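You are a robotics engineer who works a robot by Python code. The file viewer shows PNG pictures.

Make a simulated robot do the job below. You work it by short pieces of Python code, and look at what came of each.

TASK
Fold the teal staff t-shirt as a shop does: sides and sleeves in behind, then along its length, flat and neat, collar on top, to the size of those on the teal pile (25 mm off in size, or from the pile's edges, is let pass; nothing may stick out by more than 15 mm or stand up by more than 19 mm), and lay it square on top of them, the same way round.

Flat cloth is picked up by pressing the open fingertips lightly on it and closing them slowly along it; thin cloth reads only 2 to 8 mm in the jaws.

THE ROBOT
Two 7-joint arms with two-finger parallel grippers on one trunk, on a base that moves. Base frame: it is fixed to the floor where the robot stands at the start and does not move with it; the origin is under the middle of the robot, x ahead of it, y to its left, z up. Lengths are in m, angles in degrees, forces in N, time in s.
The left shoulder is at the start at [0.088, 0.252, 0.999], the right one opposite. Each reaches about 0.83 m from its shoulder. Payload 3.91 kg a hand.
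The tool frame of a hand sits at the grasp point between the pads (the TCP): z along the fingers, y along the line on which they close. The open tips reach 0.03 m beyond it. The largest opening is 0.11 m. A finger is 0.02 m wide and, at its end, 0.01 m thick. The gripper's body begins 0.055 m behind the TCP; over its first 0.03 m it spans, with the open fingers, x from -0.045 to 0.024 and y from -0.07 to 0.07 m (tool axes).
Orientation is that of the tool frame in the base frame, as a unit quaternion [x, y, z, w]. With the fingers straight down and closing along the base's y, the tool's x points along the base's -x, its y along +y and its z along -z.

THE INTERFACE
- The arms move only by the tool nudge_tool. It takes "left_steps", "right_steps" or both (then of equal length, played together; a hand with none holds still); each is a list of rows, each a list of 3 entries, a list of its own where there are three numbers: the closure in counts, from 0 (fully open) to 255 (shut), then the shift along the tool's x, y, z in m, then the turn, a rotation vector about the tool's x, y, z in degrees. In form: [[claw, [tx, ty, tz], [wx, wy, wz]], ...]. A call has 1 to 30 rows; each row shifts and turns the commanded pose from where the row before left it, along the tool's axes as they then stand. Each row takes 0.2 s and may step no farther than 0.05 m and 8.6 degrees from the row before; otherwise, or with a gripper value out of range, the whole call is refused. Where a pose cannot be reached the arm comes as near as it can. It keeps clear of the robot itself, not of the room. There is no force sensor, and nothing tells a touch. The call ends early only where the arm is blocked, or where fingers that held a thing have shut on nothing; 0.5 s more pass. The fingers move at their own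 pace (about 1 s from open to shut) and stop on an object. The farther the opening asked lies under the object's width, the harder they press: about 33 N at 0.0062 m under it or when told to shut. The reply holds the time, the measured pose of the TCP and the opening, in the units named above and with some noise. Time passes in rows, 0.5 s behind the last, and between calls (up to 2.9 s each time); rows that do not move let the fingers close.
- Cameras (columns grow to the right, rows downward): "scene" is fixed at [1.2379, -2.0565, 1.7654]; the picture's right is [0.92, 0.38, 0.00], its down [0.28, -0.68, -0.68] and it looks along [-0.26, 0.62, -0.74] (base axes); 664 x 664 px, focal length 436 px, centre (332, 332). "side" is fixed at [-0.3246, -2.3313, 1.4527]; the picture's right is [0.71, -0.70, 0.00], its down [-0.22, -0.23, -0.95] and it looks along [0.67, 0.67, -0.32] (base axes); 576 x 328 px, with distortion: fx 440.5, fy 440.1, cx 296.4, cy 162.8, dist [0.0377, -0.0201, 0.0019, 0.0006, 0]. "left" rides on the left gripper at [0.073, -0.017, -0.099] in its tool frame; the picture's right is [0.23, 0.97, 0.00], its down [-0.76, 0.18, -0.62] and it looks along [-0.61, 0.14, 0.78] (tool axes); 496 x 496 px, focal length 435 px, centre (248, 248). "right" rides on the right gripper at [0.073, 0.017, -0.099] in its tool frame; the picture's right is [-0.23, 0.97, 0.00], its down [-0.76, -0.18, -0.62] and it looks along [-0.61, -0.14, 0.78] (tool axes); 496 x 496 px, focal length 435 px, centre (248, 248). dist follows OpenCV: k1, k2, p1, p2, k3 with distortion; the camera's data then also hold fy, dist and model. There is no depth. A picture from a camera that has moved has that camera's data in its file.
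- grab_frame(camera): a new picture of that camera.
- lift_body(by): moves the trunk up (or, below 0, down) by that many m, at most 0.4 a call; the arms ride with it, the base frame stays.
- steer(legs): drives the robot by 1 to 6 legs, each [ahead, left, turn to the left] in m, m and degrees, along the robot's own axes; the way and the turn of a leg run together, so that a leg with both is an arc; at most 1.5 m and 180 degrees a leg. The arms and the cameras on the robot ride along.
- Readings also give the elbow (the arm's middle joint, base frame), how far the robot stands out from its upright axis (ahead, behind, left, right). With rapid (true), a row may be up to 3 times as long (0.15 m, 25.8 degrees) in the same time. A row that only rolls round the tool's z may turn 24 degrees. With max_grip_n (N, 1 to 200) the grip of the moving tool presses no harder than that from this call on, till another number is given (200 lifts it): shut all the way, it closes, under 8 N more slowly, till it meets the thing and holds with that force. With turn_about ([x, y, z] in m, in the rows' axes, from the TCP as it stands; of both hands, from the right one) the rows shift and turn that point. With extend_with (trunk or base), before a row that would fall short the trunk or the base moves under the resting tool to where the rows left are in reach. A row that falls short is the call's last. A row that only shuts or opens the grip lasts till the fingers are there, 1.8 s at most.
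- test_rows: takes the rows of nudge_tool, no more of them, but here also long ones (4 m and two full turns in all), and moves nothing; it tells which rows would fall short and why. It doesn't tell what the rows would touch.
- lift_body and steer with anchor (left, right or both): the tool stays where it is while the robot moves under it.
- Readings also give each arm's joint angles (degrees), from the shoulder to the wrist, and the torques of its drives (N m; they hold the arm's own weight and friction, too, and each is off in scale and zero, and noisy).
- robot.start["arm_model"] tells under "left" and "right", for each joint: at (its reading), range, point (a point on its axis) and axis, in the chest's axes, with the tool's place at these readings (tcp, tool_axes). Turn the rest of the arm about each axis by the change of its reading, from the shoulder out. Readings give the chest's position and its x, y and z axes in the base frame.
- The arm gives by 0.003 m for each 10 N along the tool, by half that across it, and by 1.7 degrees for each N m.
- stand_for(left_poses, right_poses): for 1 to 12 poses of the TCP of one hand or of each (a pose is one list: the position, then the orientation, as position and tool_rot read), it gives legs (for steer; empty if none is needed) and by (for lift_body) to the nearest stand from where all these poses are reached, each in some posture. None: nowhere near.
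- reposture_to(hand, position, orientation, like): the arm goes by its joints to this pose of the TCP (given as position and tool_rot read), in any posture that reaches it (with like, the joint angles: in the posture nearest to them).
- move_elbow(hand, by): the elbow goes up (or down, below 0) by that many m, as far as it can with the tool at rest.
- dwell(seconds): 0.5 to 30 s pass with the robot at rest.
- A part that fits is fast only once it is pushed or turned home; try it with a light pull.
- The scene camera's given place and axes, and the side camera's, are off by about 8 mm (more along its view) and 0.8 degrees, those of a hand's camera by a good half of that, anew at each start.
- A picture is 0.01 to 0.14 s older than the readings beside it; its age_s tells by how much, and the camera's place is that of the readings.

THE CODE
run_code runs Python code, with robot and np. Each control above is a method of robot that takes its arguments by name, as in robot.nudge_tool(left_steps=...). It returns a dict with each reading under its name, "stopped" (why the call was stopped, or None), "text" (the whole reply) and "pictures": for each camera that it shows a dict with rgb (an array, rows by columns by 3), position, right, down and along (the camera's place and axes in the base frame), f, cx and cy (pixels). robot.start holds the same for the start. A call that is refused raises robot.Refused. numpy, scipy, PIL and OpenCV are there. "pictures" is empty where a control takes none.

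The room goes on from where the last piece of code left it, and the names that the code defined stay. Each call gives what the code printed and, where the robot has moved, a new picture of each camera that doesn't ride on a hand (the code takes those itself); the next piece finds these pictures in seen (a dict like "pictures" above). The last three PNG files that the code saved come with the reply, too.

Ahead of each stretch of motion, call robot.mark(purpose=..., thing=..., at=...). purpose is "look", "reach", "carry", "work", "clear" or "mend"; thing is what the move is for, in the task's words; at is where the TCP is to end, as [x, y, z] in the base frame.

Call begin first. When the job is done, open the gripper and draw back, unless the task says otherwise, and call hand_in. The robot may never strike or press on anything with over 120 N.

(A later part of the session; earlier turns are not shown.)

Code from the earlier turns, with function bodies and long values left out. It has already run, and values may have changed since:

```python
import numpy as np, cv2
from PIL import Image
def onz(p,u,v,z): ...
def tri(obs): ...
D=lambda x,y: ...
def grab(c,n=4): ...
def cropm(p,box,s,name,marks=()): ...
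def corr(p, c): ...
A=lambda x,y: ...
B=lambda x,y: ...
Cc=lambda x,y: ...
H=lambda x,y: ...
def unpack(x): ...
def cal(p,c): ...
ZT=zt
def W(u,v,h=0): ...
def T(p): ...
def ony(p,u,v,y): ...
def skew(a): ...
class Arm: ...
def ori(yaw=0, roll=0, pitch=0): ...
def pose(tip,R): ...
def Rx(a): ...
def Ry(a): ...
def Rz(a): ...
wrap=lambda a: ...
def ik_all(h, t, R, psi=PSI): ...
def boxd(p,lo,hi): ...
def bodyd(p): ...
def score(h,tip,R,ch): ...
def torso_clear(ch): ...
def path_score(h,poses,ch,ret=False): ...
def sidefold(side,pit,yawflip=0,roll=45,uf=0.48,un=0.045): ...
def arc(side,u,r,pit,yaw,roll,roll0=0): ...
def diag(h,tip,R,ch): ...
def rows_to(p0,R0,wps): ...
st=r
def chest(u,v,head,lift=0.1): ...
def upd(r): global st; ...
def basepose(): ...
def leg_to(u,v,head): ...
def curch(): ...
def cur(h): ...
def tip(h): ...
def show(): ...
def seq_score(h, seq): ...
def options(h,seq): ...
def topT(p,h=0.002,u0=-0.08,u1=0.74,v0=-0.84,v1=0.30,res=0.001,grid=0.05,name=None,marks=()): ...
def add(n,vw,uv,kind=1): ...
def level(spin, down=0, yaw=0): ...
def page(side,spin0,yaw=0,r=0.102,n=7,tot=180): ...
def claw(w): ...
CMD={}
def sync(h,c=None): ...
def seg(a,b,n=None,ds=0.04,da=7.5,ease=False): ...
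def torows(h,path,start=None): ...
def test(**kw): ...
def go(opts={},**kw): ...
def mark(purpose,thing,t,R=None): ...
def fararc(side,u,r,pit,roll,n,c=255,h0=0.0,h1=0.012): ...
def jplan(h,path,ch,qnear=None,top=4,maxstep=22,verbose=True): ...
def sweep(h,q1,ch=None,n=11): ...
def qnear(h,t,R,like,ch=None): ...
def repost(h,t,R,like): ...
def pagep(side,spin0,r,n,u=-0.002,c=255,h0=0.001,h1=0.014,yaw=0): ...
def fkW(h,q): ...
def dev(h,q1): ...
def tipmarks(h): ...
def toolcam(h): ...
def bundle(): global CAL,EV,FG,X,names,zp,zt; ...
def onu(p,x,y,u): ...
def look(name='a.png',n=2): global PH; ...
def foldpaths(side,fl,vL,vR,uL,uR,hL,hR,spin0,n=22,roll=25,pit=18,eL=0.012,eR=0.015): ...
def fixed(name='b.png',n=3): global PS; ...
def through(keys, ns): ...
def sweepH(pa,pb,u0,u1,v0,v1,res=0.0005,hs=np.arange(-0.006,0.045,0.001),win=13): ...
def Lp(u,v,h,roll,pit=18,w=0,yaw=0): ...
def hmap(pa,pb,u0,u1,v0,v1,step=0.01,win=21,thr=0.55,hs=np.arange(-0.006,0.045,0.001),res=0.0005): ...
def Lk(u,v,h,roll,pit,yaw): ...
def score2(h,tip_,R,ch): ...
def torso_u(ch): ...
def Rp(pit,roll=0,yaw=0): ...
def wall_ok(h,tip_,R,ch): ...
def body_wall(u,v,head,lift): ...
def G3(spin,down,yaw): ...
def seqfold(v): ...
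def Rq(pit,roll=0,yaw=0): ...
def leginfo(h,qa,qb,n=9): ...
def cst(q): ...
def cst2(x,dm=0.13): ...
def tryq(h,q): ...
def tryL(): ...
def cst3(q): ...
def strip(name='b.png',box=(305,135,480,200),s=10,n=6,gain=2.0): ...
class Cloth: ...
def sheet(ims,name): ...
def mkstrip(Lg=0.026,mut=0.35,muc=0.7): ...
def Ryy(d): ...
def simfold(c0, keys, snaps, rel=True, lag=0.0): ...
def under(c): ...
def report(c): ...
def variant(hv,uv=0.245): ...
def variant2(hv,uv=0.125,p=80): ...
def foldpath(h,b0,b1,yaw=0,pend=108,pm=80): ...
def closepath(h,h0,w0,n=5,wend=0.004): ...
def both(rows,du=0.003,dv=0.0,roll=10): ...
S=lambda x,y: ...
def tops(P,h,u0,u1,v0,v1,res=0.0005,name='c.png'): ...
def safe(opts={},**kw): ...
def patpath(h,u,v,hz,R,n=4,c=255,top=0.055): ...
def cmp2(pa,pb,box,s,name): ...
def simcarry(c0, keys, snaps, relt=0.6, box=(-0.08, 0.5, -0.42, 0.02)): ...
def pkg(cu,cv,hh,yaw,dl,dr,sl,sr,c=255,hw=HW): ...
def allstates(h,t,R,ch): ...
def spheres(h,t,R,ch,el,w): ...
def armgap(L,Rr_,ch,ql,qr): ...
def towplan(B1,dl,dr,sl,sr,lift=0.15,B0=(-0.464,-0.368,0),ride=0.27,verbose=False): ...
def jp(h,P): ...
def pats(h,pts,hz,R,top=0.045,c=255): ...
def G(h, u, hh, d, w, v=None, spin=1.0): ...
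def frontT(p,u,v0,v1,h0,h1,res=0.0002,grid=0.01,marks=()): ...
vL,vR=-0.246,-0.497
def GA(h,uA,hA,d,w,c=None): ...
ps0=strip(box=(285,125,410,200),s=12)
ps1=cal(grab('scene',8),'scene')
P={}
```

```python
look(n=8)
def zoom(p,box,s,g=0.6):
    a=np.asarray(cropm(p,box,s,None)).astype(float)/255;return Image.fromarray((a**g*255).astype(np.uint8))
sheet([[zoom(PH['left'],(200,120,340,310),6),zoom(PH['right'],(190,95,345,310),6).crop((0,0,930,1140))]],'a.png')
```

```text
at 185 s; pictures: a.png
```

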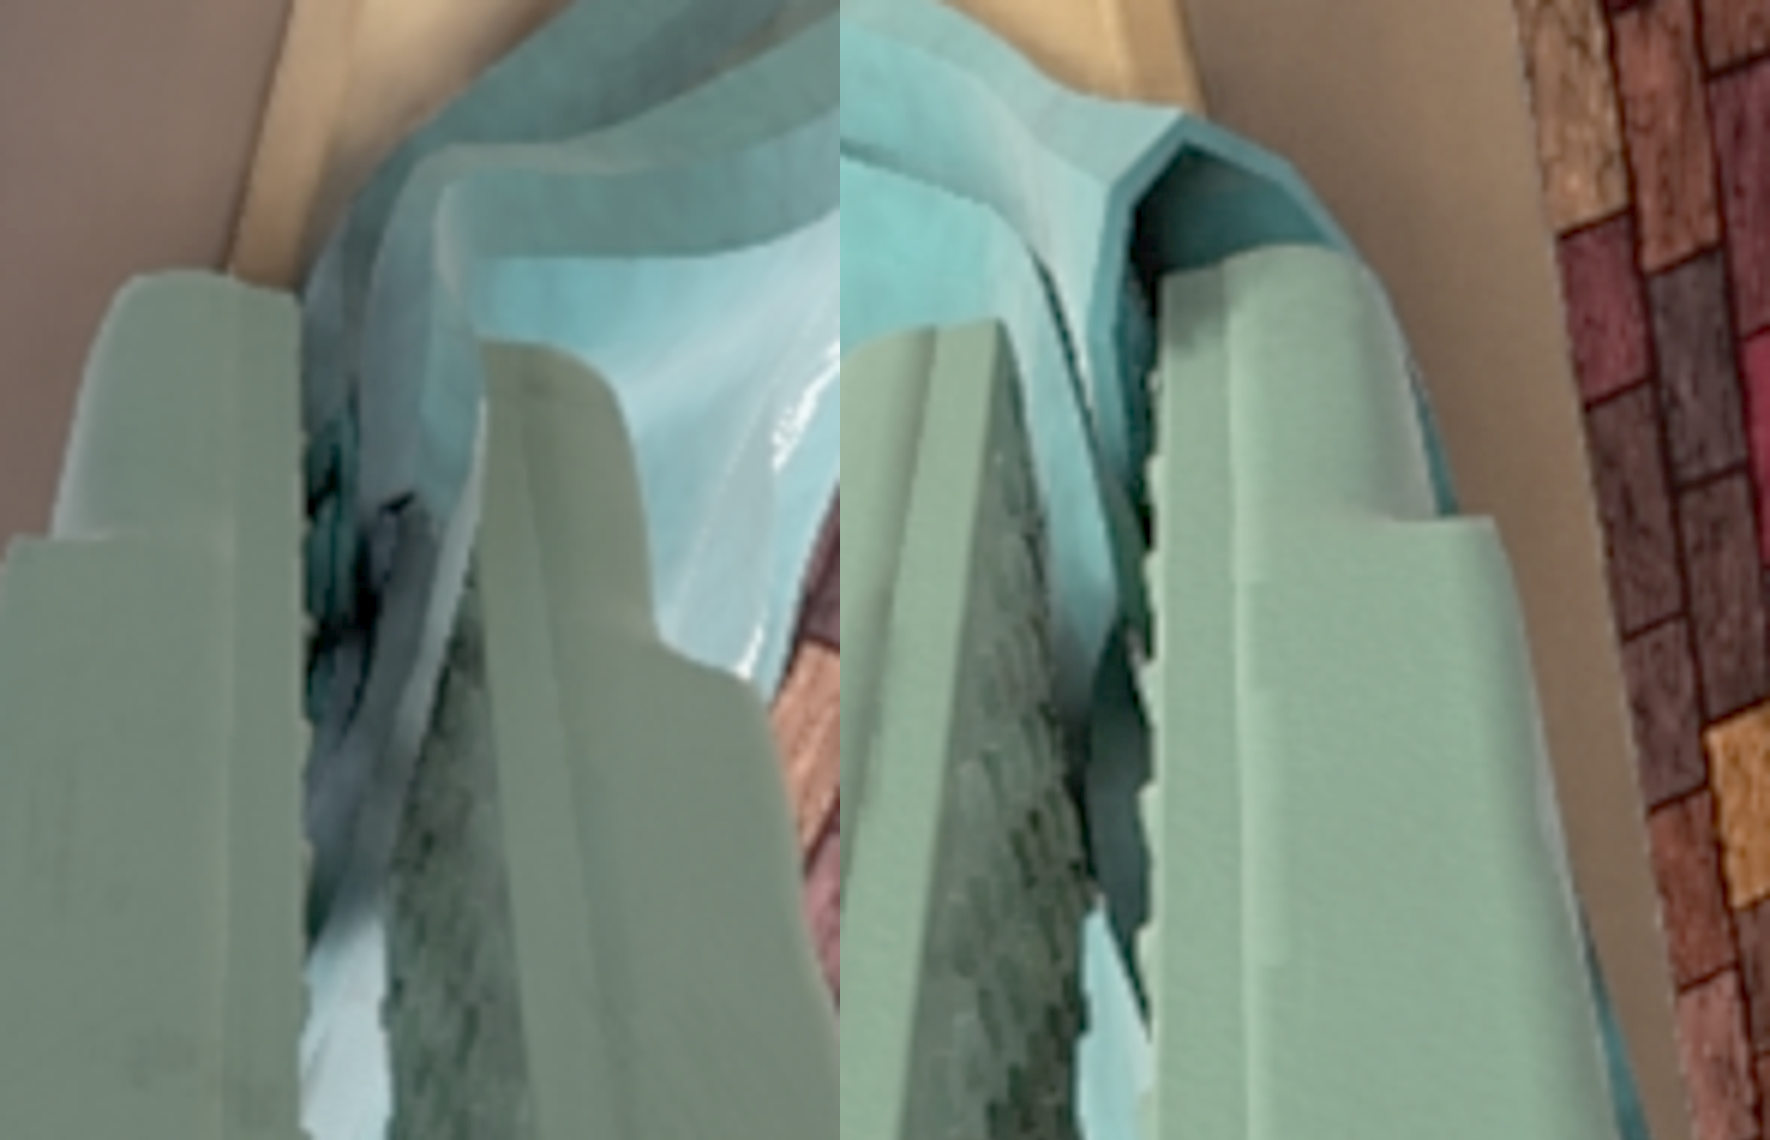

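```python
HW=0.1262
def arc(th,r=0.055,Lp_=0.245):
    a=np.radians(th);return np.array([0.297-r*np.sin(a)-Lp_*np.cos(a),-0.3713+r*(1-np.cos(a))+Lp_*np.sin(a)])
def PK(cu,cv,hh,yaw,dl,dr,dh=-0.002):
    L,R_=pkg(cu,cv,hh,yaw,dl,dr,-90,90,255,HW);return L,(R_[0]+[0,0,dh],R_[1],R_[2])
def plan2(Bm,d1,d2,th1=45,th2=72,dl=55,dr=70,lift=0.15,H_=0.12):
    P=[];c0_=curch();B0=np.array(basepose())
    for u,v,hh,y,a,b in through([(-0.001,-0.3713,0.003,0,24,24),(0.02,-0.3713,0.06,0,42,45),(*arc(8),H_-0.01,-8,dl,dr-10),(*arc(25),H_,-25,dl,dr),(*arc(th1),H_,-th1,dl,dr)],[3,3,3,3]): P.append((*PK(u,v,hh,y,a,b),c0_))
    Bm=np.array(Bm)
    for k in np.linspace(0,1,6)[1:]: P.append((*P[-1][:2],chest(*(B0*(1-k)+Bm*k),lift)))
    cm=chest(*Bm,lift)
    for th in np.linspace(th1,th2,5)[1:]: P.append((*PK(*arc(th),H_,-th-6*(th-th1)/(th2-th1),dl,dr),cm))
    B2=Bm+[*d1,0];C=arc(th2)+d1;c2=chest(*B2,lift)
    for k in (0.5,1): P.append((*PK(C[0]+(0.204-C[0])*k,C[1]+0.01*k,H_,(-th2-6)*(1-k)-90*k,dl,dr),c2))
    B3=B2+[*d2,0];c3=chest(*B3,lift);v0=C[1]+0.01+d2[1]
    for k in (0.5,1): P.append((*PK(0.204,v0+(0.225-v0)*k,H_+(0.06-H_)*k,-90,dl,dr),c3))
    return P,B3,v0
for Bm,d1,d2 in (((-0.38,-0.18,8),(0.055,0.13),(0,0.165)),((-0.365,-0.17,8),(0.055,0.13),(0,0.16)),((-0.365,-0.16,10),(0.06,0.13),(0,0.15)),((-0.35,-0.16,10),(0.05,0.13),(0,0.15)),((-0.36,-0.15,5),(0.05,0.13),(0,0.15))):
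  for dl,dr in ((55,70),(60,76)):
    P,B3,v0=plan2(Bm,d1,d2,dl=dl,dr=dr);o=[jp(h,P) for h in('left','right')]
    if None in o: print(Bm,dl,dr,'none');continue
    g=[armgap(p[0],p[1],p[2],a,b) for p,a,b in zip(P,o[0][2],o[1][2])]
    print(Bm,dl,dr,B3.round(3),'v0 %.3f wall %.3f'%(v0,body_wall(*B3,0.15)),'gap %.3f at %d'%(min(g),np.argmin(g)));print('   L',o[0][1].round().astype(int));print('   R',o[1][1].round().astype(int))
```

```text
(-0.38, -0.18, 8) 55 70 [-0.325  0.115  8.   ] v0 0.205 wall 0.052 gap -0.010 at 24
   L [15 13 13 15 16 19 23 26 30 37 41 37 36 35 34 33 32 35 36 36 22 17 11  8
  4]
   R [14 13 13 16 20 24 28 33 32 25 18 10 18 26 26 18  9 18 24 23 22 20 17 15
 13]
(-0.38, -0.18, 8) 60 76 [-0.325  0.115  8.   ] v0 0.205 wall 0.052 gap 0.009 at 24
   L [15 13 13 16 19 22 26 29 33 39 41 42 41 40 40 39 38 40 41 38 19 16 13 10
  7]
   R [14 13 13 17 22 27 32 32 31 28 21 14 22 29 28 19 10 17 26 30 27 24 21 19
 17]
(-0.365, -0.17, 8) 55 70 [-0.31  0.12  8.  ] v0 0.200 wall 0.047 gap 0.019 at 24
   L [15 13 13 15 16 19 23 26 30 37 41 42 41 40 39 38 36 40 41 40 30 23 17 14
 11]
   R [14 13 13 16 20 24 28 33 32 25 18 10 19 26 26 15  6 14 23 24 22 22 19 16
 14]
(-0.365, -0.17, 8) 60 76 [-0.31  0.12  8.  ] v0 0.200 wall 0.047 gap 0.033 at 24
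   L [15 13 13 16 19 22 26 29 33 39 41 42 41 40 39 38 37 40 41 39 28 25 19 17
 13]
   R [14 13 13 17 22 27 32 32 31 28 21 14 23 29 26 16  6 13 22 30 29 25 22 20
 18]
(-0.365, -0.16, 10) 55 70 [-0.305  0.12  10.   ] v0 0.190 wall 0.044 gap 0.014 at 24
   L [15 13 13 15 16 19 23 26 30 37 41 42 41 40 39 38 36 40 40 35 25 22 16 13
  9]
   R [14 13 13 16 20 24 28 33 32 25 18 10 19 26 24 13  3 11 20 24 23 23 22 20
 17]
(-0.365, -0.16, 10) 60 76 [-0.305  0.12  10.   ] v0 0.190 wall 0.044 gap 0.028 at 24
   L [15 13 13 16 19 22 26 29 33 39 41 42 41 40 39 38 37 40 40 34 22 21 18 15
 12]
   R [14 13 13 17 22 27 32 32 31 28 21 14 23 31 24 13  3 10 19 28 29 29 26 23
 20]
(-0.35, -0.16, 10) 55 70 [-0.3   0.12 10.  ] v0 0.190 wall 0.044 gap 0.020 at 24
   L [15 13 13 15 16 19 23 26 30 37 41 42 41 40 39 37 35 39 41 37 30 25 18 15
 11]
   R [14 13 13 16 20 24 28 33 32 25 18 10 19 26 23 11  0  9 18 24 23 23 22 19
 16]
(-0.35, -0.16, 10) 60 76 [-0.3   0.12 10.  ] v0 0.190 wall 0.044 gap 0.034 at 24
   L [15 13 13 16 19 22 26 29 33 39 41 42 41 40 39 37 36 39 41 37 29 27 20 17
 14]
   R [14 13 13 17 22 27 32 32 31 28 21 14 23 31 22 11  1  8 16 26 30 29 26 23
 20]
(-0.36, -0.15, 5) 55 70 [-0.31  0.13  5.  ] v0 0.190 wall 0.043 gap 0.028 at 24
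   L [15 13 13 15 16 19 23 26 30 37 41 37 35 34 33 31 30 33 35 31 31 28 21 18
 14]
   R [14 13 13 16 20 24 28 29 27 24 19 11 20 26 25 15  5 13 22 24 23 22 18 15
 12]
(-0.36, -0.15, 5) 60 76 [-0.31  0.13  5.  ] v0 0.190 wall 0.043 gap 0.043 at 24
   L [15 13 13 16 19 22 26 29 33 39 41 37 35 34 33 32 30 34 35 31 31 29 24 20
 16]
   R [14 13 13 17 22 27 32 32 31 28 21 14 23 26 25 15  5 12 21 24 23 23 23 20
 17]
at 185 s; pictures: none, as the robot has not moved
```

```python
dl,dr,H_=58,74,0.12
k=through([(-0.002,-0.3713,0.003,0,24,24),(-0.003,-0.3713,0.02,0,29,29),(0.018,-0.3713,0.065,0,42,45),(*arc(7),H_-0.012,-7,dl-3,dr-12),(*arc(25),H_,-25,dl,dr),(*arc(45),H_,-45,dl,dr)],[2,3,4,5,5])
PP=[PK(*x) for x in k];pl=[p[0] for p in PP];pr=[p[1] for p in PP]
print([max(np.linalg.norm(r_[j]) for r_ in torows(h,p)).round(3) for h,p in (('left',pl),('right',pr)) for j in (1,2)])
mark('carry','teal t-shirt',W(0.33,0.22,0.06),level(-90,dl,-90))
r=safe(left=pl,right=pr)
if r: look(n=2);strip(box=(295,95,425,195),s=10);show();fixed('c.png')
```

```text
[np.float64(0.021), np.float64(4.736), np.float64(0.023), np.float64(5.908)]
left err mm [-0.3  0.7 -0.1] deg [ 0.1  0.  -0.2] tip [ 0.1738 -0.092   0.1199] w 0.0071 tq [18.4, 4.69, 6.19, 3.76, 0.43, 0.58, 0.09]
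right err mm [ 0.6 -0.5  0.1] deg [0.1 0.3 0.2] tip [-0.0038 -0.2717  0.1181] w 0.0062 tq [16.33, -2.04, 8.78, 1.39, -0.22, -0.4, 0.07]
t 189.4 base [-0.465 -0.368  0.048] chest z 1.1531
left tip [ 0.1738 -0.092   0.1199] w 0.0071 q [73.9, 33.5, -22.9, 85.8, 60.0, -90.5, -112.4] tq [18.4, 4.69, 6.19, 3.76, 0.43, 0.58, 0.09]
right tip [-0.0038 -0.2717  0.1181] w 0.0062 q [110.6, -9.6, -86.2, 79.2, 72.0, -104.8, 42.0] tq [16.33, -2.04, 8.78, 1.39, -0.22, -0.4, 0.07]
at 191 s; pictures: scene, side, a.png, b.png, c.png
```

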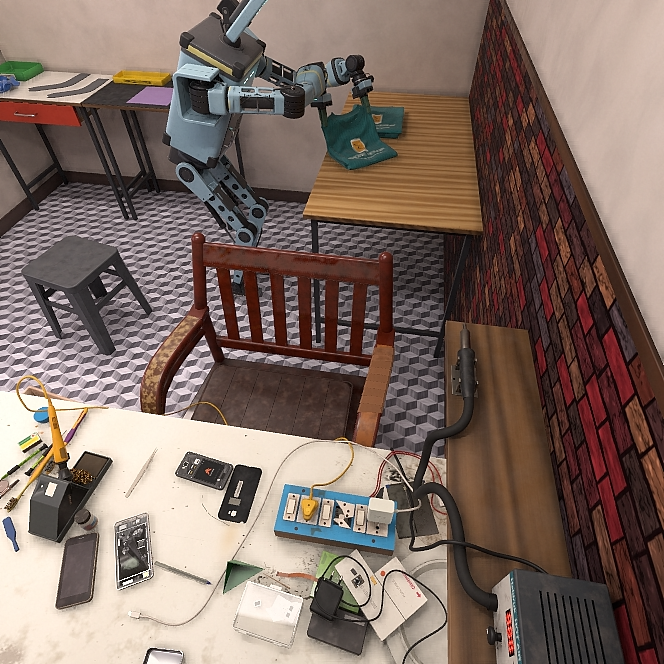

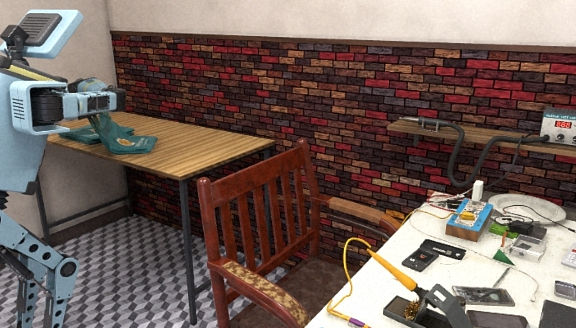

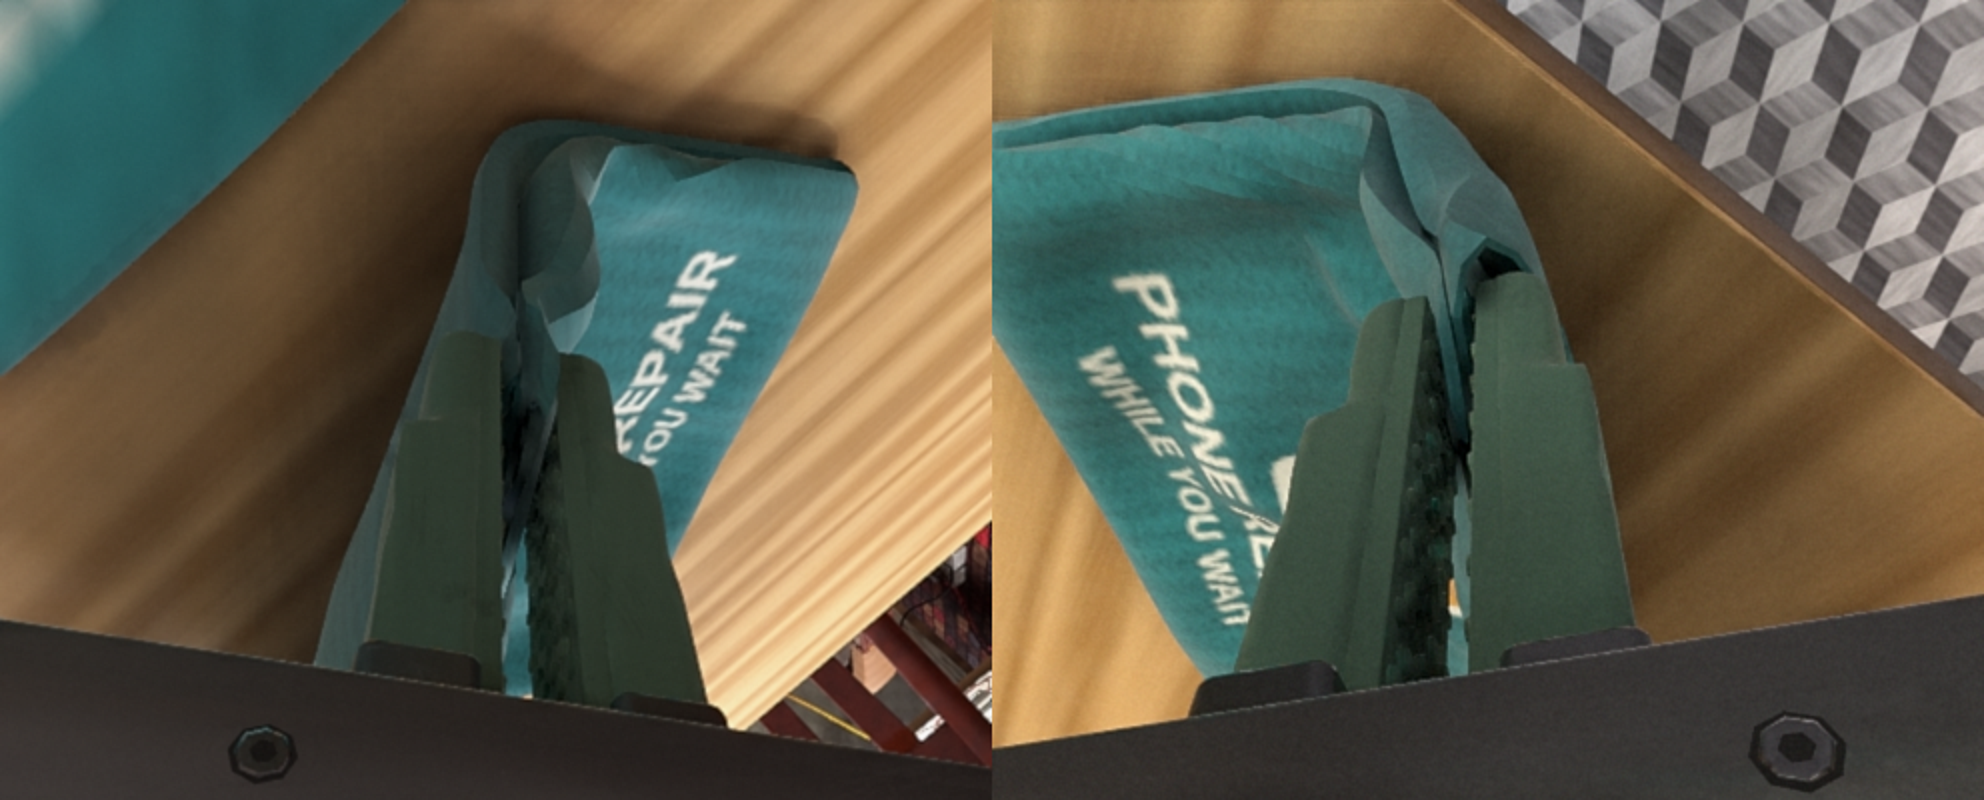

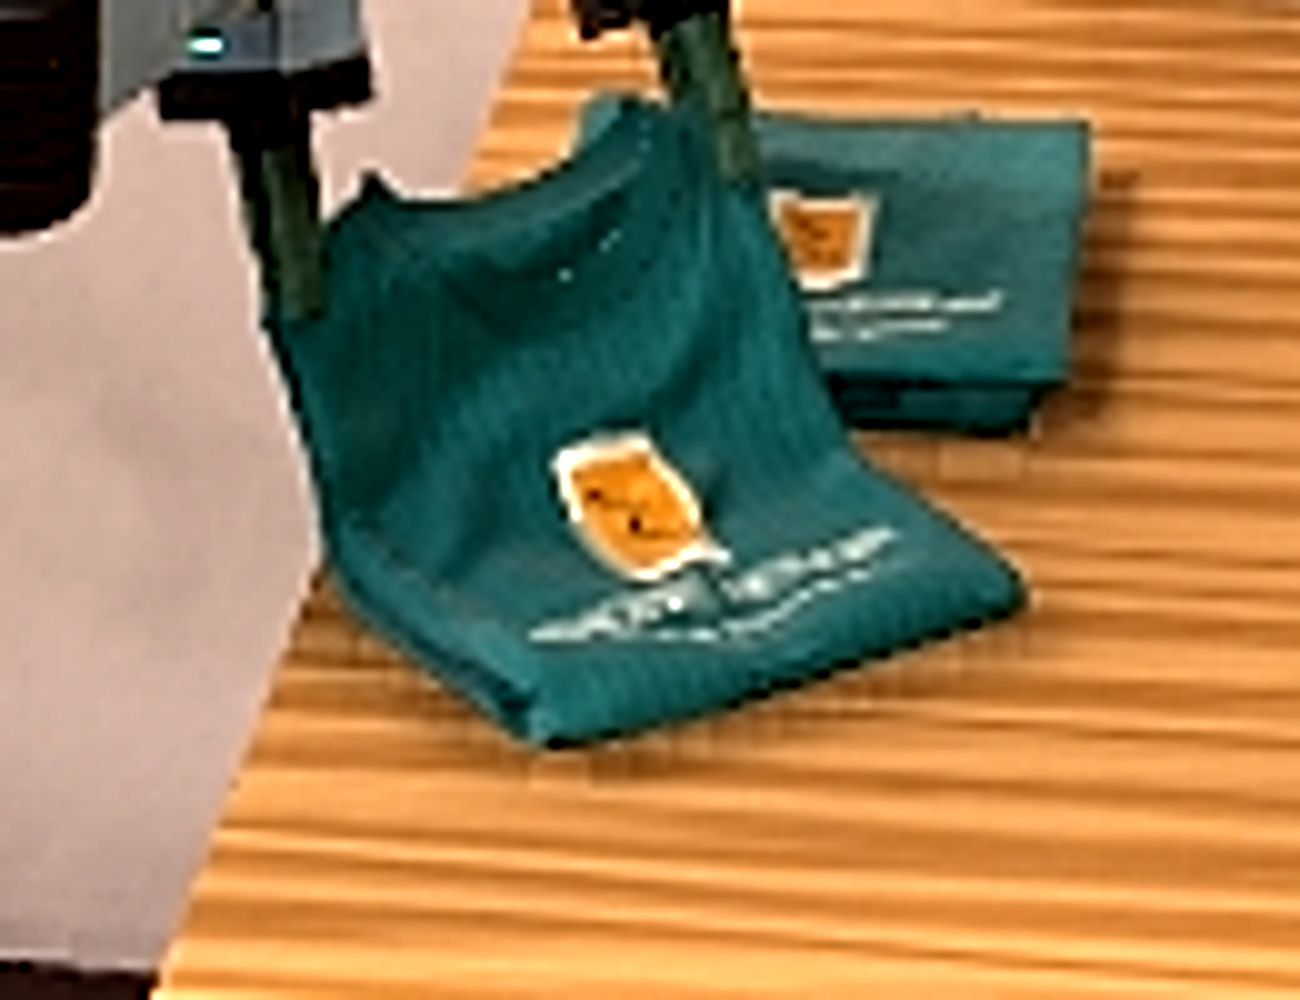

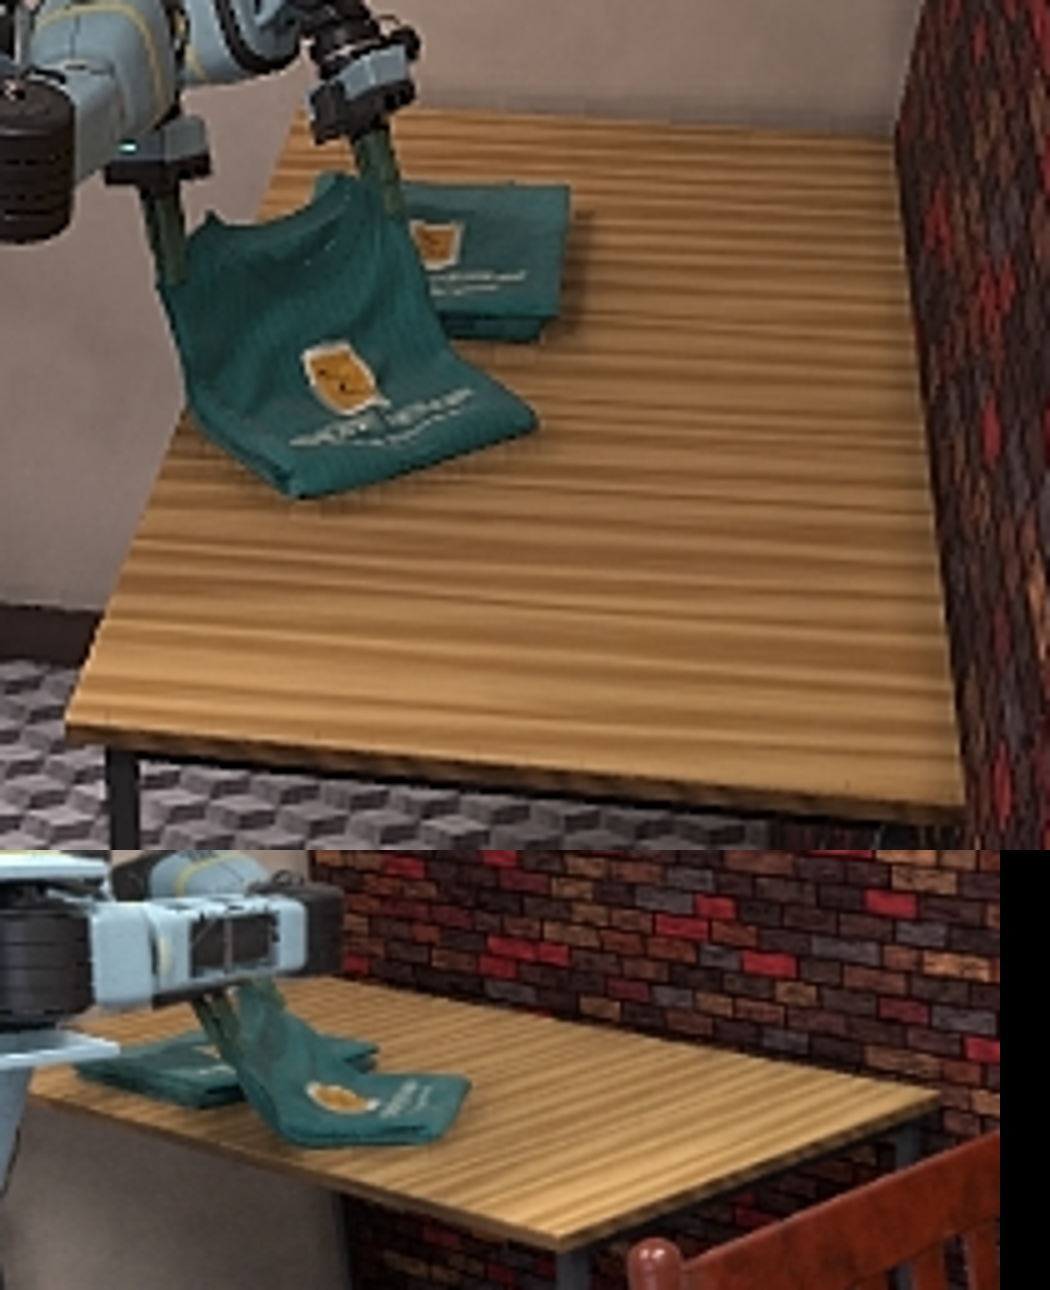

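```python
p=PS['scene']
def SC(x,y,h,box=(295,95),s=10): return T(onz(PS['scene'],box[0]+x/s,box[1]+y/s,ZT+h))[:2].round(3)
print('fold corners',SC(545,740,0.006),SC(1028,595,0.01))
before={h:tip(h) for h in ('left','right')}
r=upd(robot.steer(legs=[leg_to(-0.37,-0.17,6)],anchor='both'))
sync('left');sync('right');show();print({h:((tip(h)-before[h])*1000).round(1) for h in before});print([(k_,st[k_]) for k_ in st if 'elbow' in k_ or 'stands' in k_ or 'out' in k_])
look(n=2);strip(box=(295,95,425,195),s=10);
```

```text
fold corners [ 0.133 -0.429] [ 0.339 -0.263]
t 196.0 base [-0.373 -0.171  6.048] chest z 1.153
left tip [ 0.175  -0.0922  0.1204] w 0.0071 q [73.2, 13.2, -39.7, 103.9, 45.0, -95.9, -85.7] tq [17.22, -1.41, 5.31, 3.27, 0.07, 0.45, 0.12]
right tip [-0.0027 -0.2725  0.1177] w 0.0062 q [105.3, 30.7, -82.6, 134.7, 77.6, -112.3, 62.3] tq [13.61, 0.14, 7.34, 1.58, -0.1, -0.3, 0.05]
{'left': array([ 1.2, -0.3,  0.5]), 'right': array([ 1.1, -0.8, -0.4])}
[('left_elbow', [0.2581, 0.233, 0.938]), ('right_elbow', [0.523, -0.4231, 1.092]), ('stands out', [0.57, 0.29, 0.38, 0.46])]
at 197 s; pictures: scene, side, a.png, b.png
```

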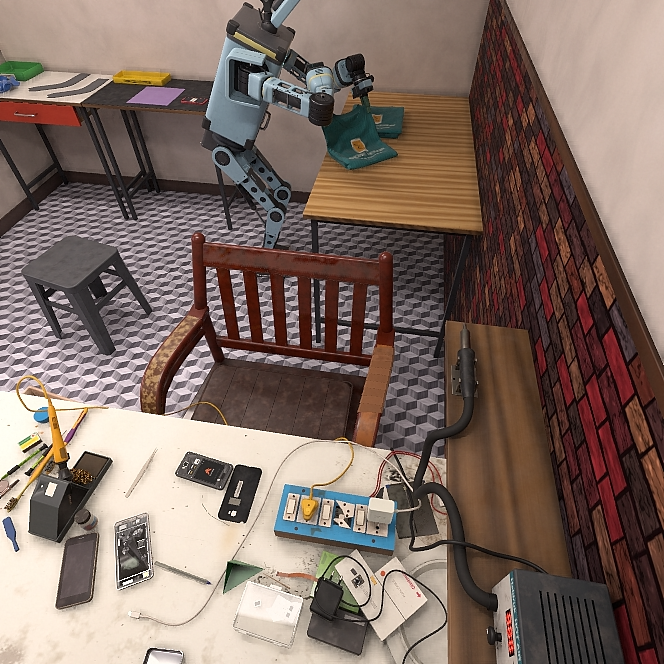

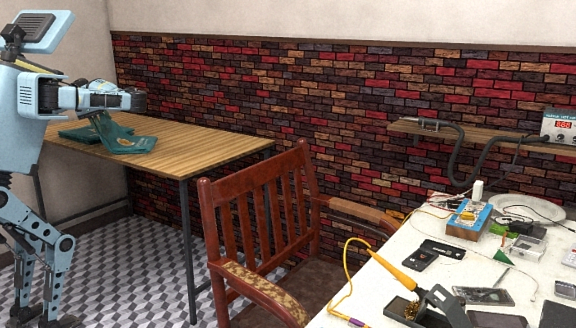

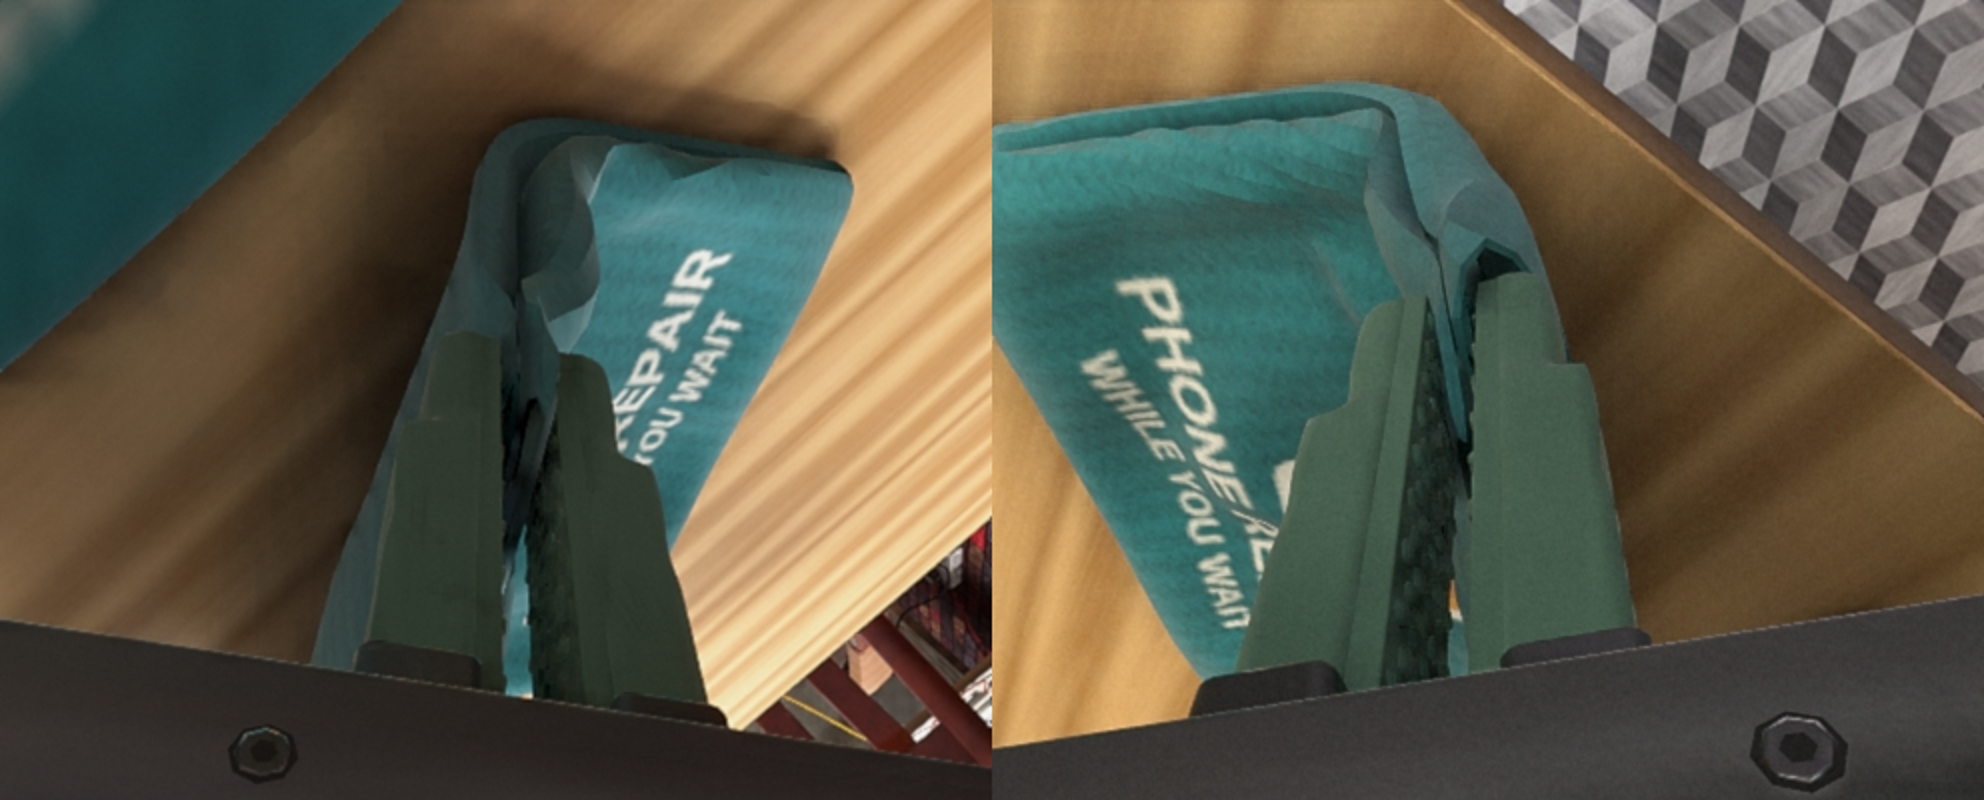

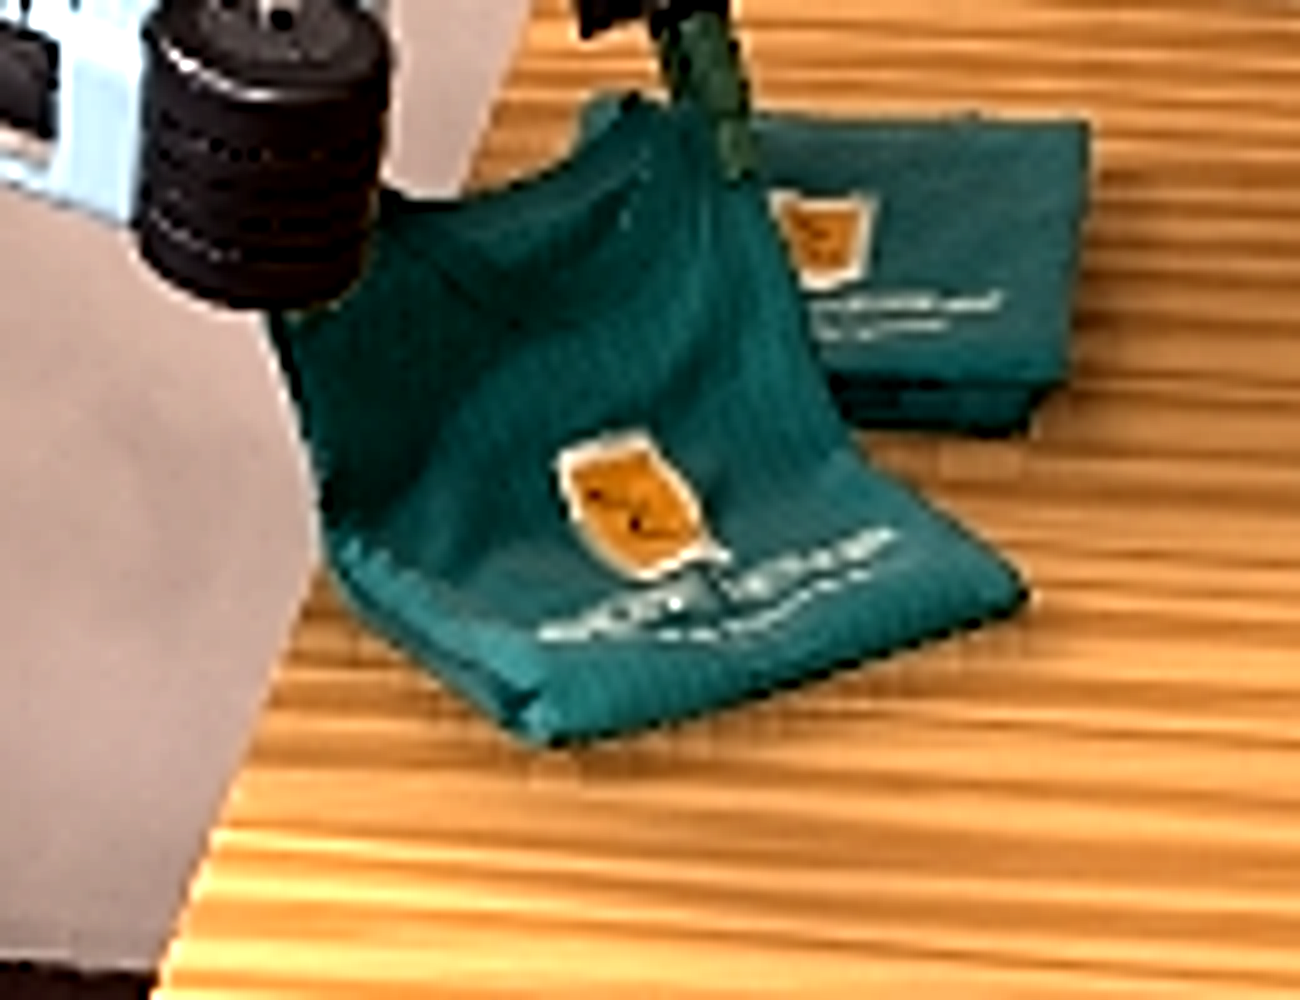

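```python
def arc2(th,r=0.08,L=0.227):
    a=np.radians(th);b=np.radians(45);return np.array([0.240-r*(np.sin(a)-np.sin(b))-L*np.cos(a),-0.344+r*(np.cos(b)-np.cos(a))+L*np.sin(a)])
C0=(T(CMD['left'][0])+T(CMD['right'][0]))[:2]/2;print(C0,arc2(45))
k=through([(*C0,H_,-45,dl,dr),(*arc2(58),H_,-61,dl,dr),(*arc2(72),H_+0.005,-80,dl,dr)],[3,3])
PP=[PK(*x) for x in k];pl=[p[0] for p in PP];pr=[p[1] for p in PP]
r=safe(left=pl,right=pr)
if r and not r['stopped']:
    b=basepose();C1=k[-1][:2]
    r=upd(robot.steer(legs=[leg_to(b[0]+0.204-C1[0],b[1]+0.12,b[2])]))
    sync('left');sync('right');show();print(T(st['left_elbow']),T(st['right_elbow']),st['stands out'])
    look(n=2);fixed('c.png');strip(box=(315,80,445,180),s=10);
```

```text
[ 0.08616318 -0.18235783] [ 0.07948676 -0.18348676]
left err mm [ 0.  -0.1  0.6] deg [ 0.1 -0.1  0.1] tip [ 0.2746 -0.0745  0.1256] w 0.0071 tq [22.29, -0.78, 4.71, 4.57, 0.55, 0.53, 0.11]
right err mm [ 0.1  0.3 -0.2] deg [-0.1  0.2 -0.1] tip [ 0.0262 -0.1178  0.1228] w 0.0062 tq [15.94, 0.48, 9.24, 0.49, 0.02, -0.19, 0.03]
t 200.5 base [-0.32  -0.055  5.948] chest z 1.1539
left tip [0.3269 0.0399 0.1251] w 0.0071 q [92.2, 6.1, -38.8, 55.3, 66.7, -91.1, -142.5] tq [22.83, -1.19, 4.92, 4.49, 0.67, 0.43, 0.07]
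right tip [ 0.0784 -0.0029  0.1225] w 0.0062 q [119.7, 2.7, -95.2, 98.1, 93.5, -100.4, 91.1] tq [16.5, -0.41, 9.26, 0.22, 0.1, -0.33, 0.04]
[0.02646695 0.2512498  0.22999334] [ 0.09700075 -0.2500623   0.36179334] [0.75, 0.29, 0.35, 0.31]
at 202 s; pictures: scene, side, a.png, c.png, b.png
```

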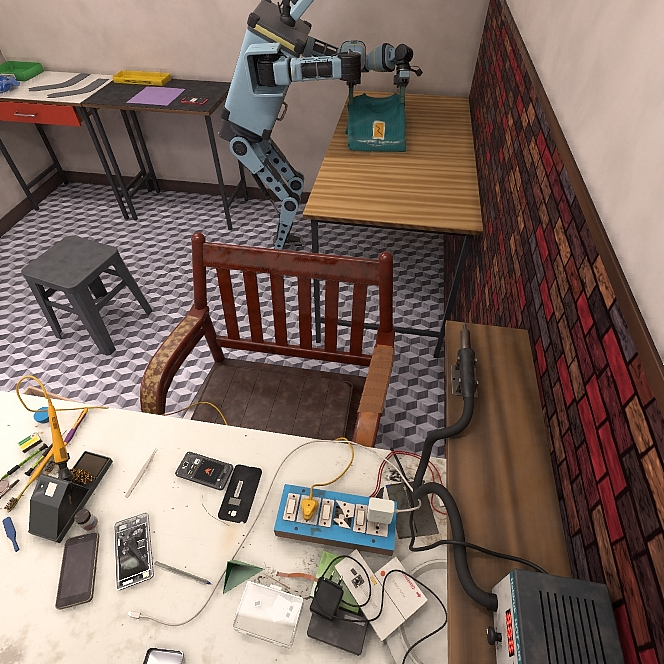

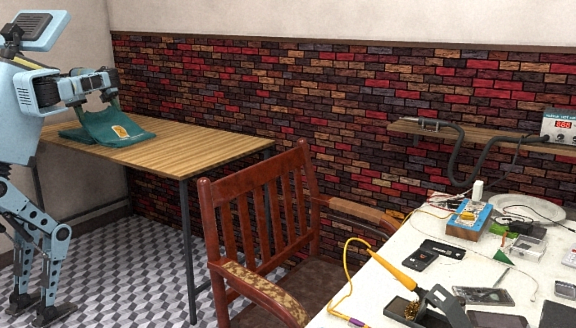

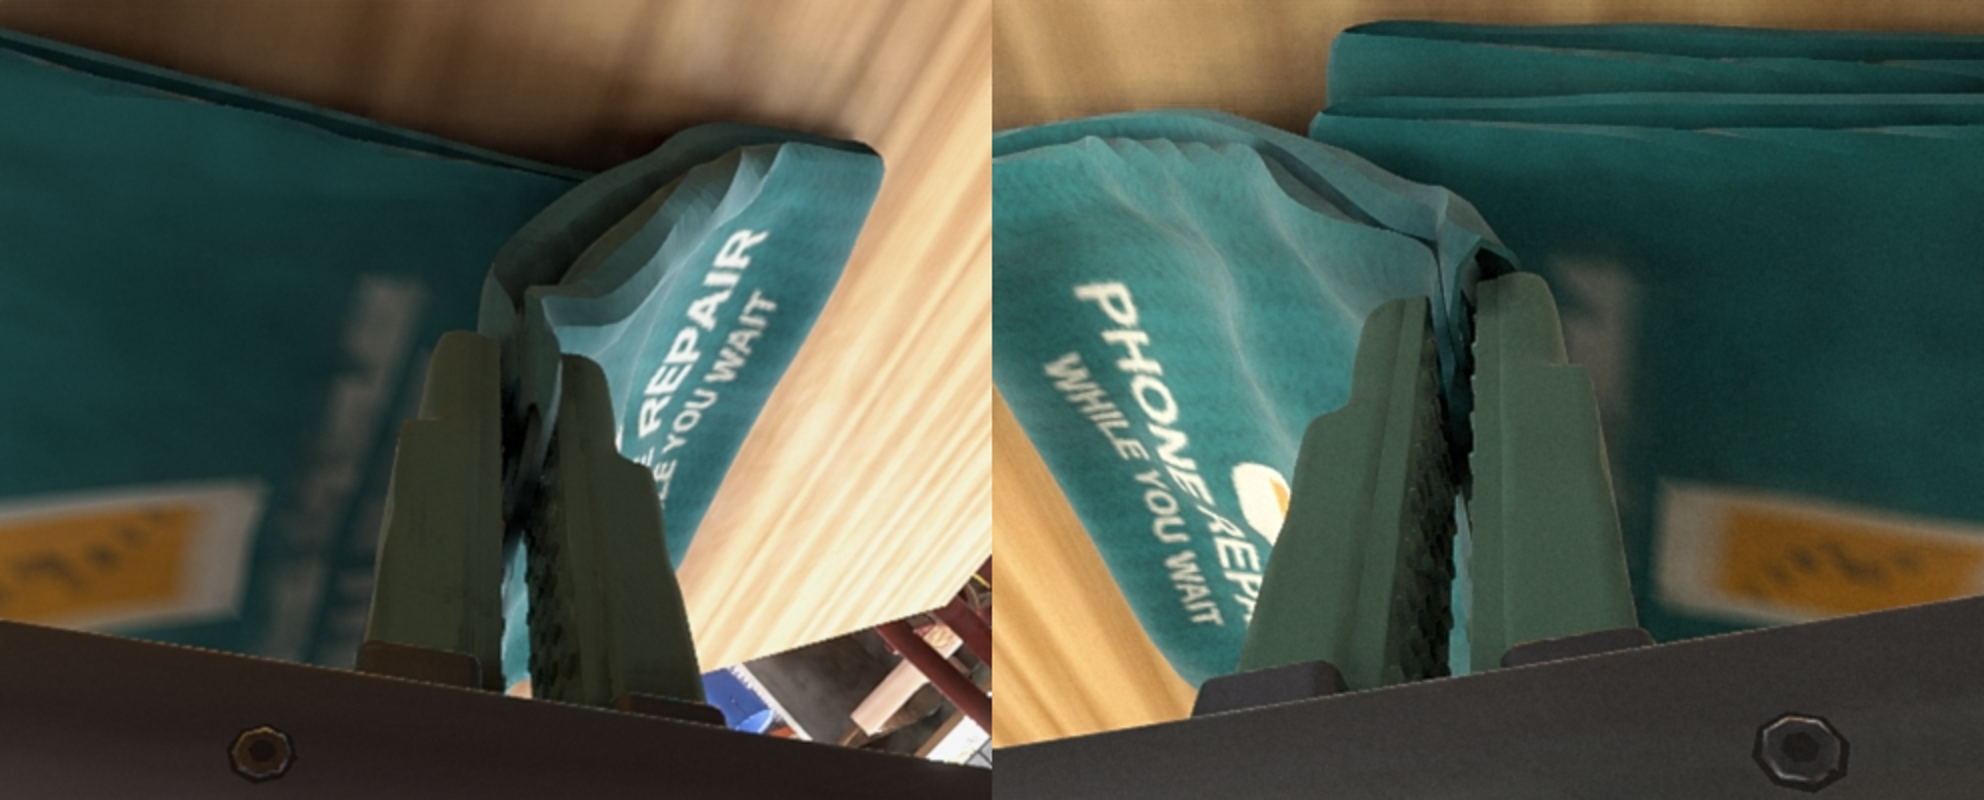

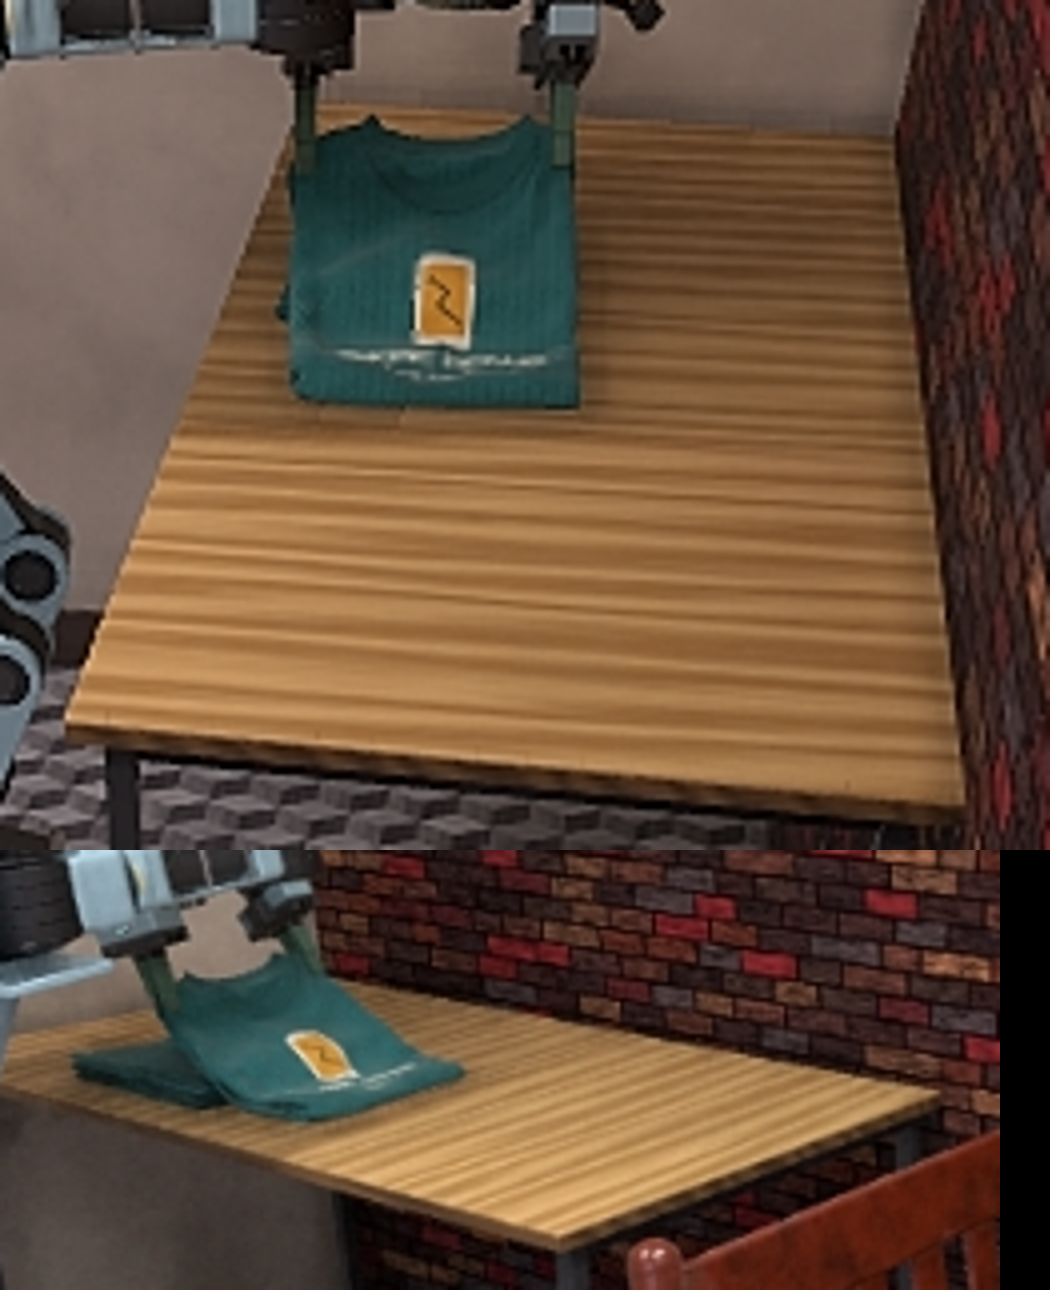

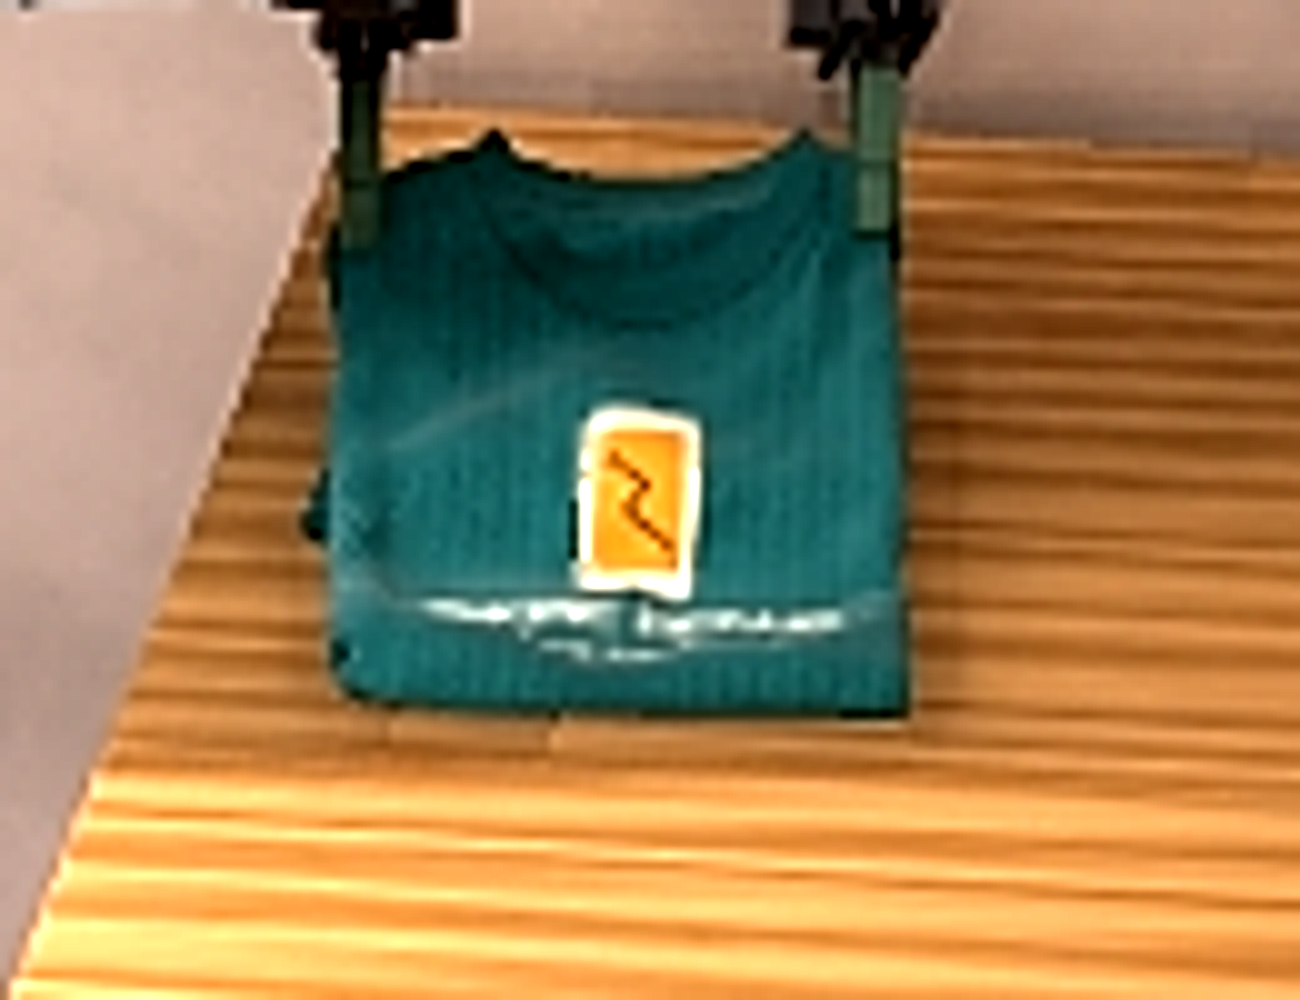

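```python
print('fold corners',SC(345,700,0.006,(315,80)),SC(910,715,0.004,(315,80)))
print('L cam fold corner',T(onz(PH['left'],*H(884,158),ZT+0.01)).round(3))
print('pile far side (top)',[T(onz(PH['left'],*H(x,y),ZT+0.027)).round(3) for x,y in ((0,52),(300,122),(570,180))])
print('pile near side (top)',[T(onz(PH['right'],*H(x-992,y),ZT+0.027)).round(3) for x,y in ((1312,125),(1600,128),(1980,138))])
print('pile near side (lower)',[T(onz(PH['right'],*H(x-992,y),ZT+0.003)).round(3) for x,y in ((1350,24),(1600,26),(1980,36))])
a=topT(PH['left'],0.027,0.16,0.40,-0.26,0.16,0.0005,0.02);b=topT(PH['right'],0.027,0.0,0.24,-0.26,0.16,0.0005,0.02)
sheet([[a],[b]],'a.png')
```

```text
fold corners [ 0.107 -0.245] [ 0.375 -0.214]
L cam fold corner [ 0.374 -0.217  0.01 ]
pile far side (top) [array([0.336, 0.103, 0.027]), array([0.337, 0.042, 0.027]), array([ 0.339, -0.045,  0.027])]
pile near side (top) [array([ 0.077, -0.073,  0.027]), array([0.076, 0.   , 0.027]), array([0.077, 0.081, 0.027])]
pile near side (lower) [array([ 0.059, -0.07 ,  0.003]), array([ 0.06 , -0.004,  0.003]), array([0.063, 0.08 , 0.003])]
at 202 s; pictures: a.png
```

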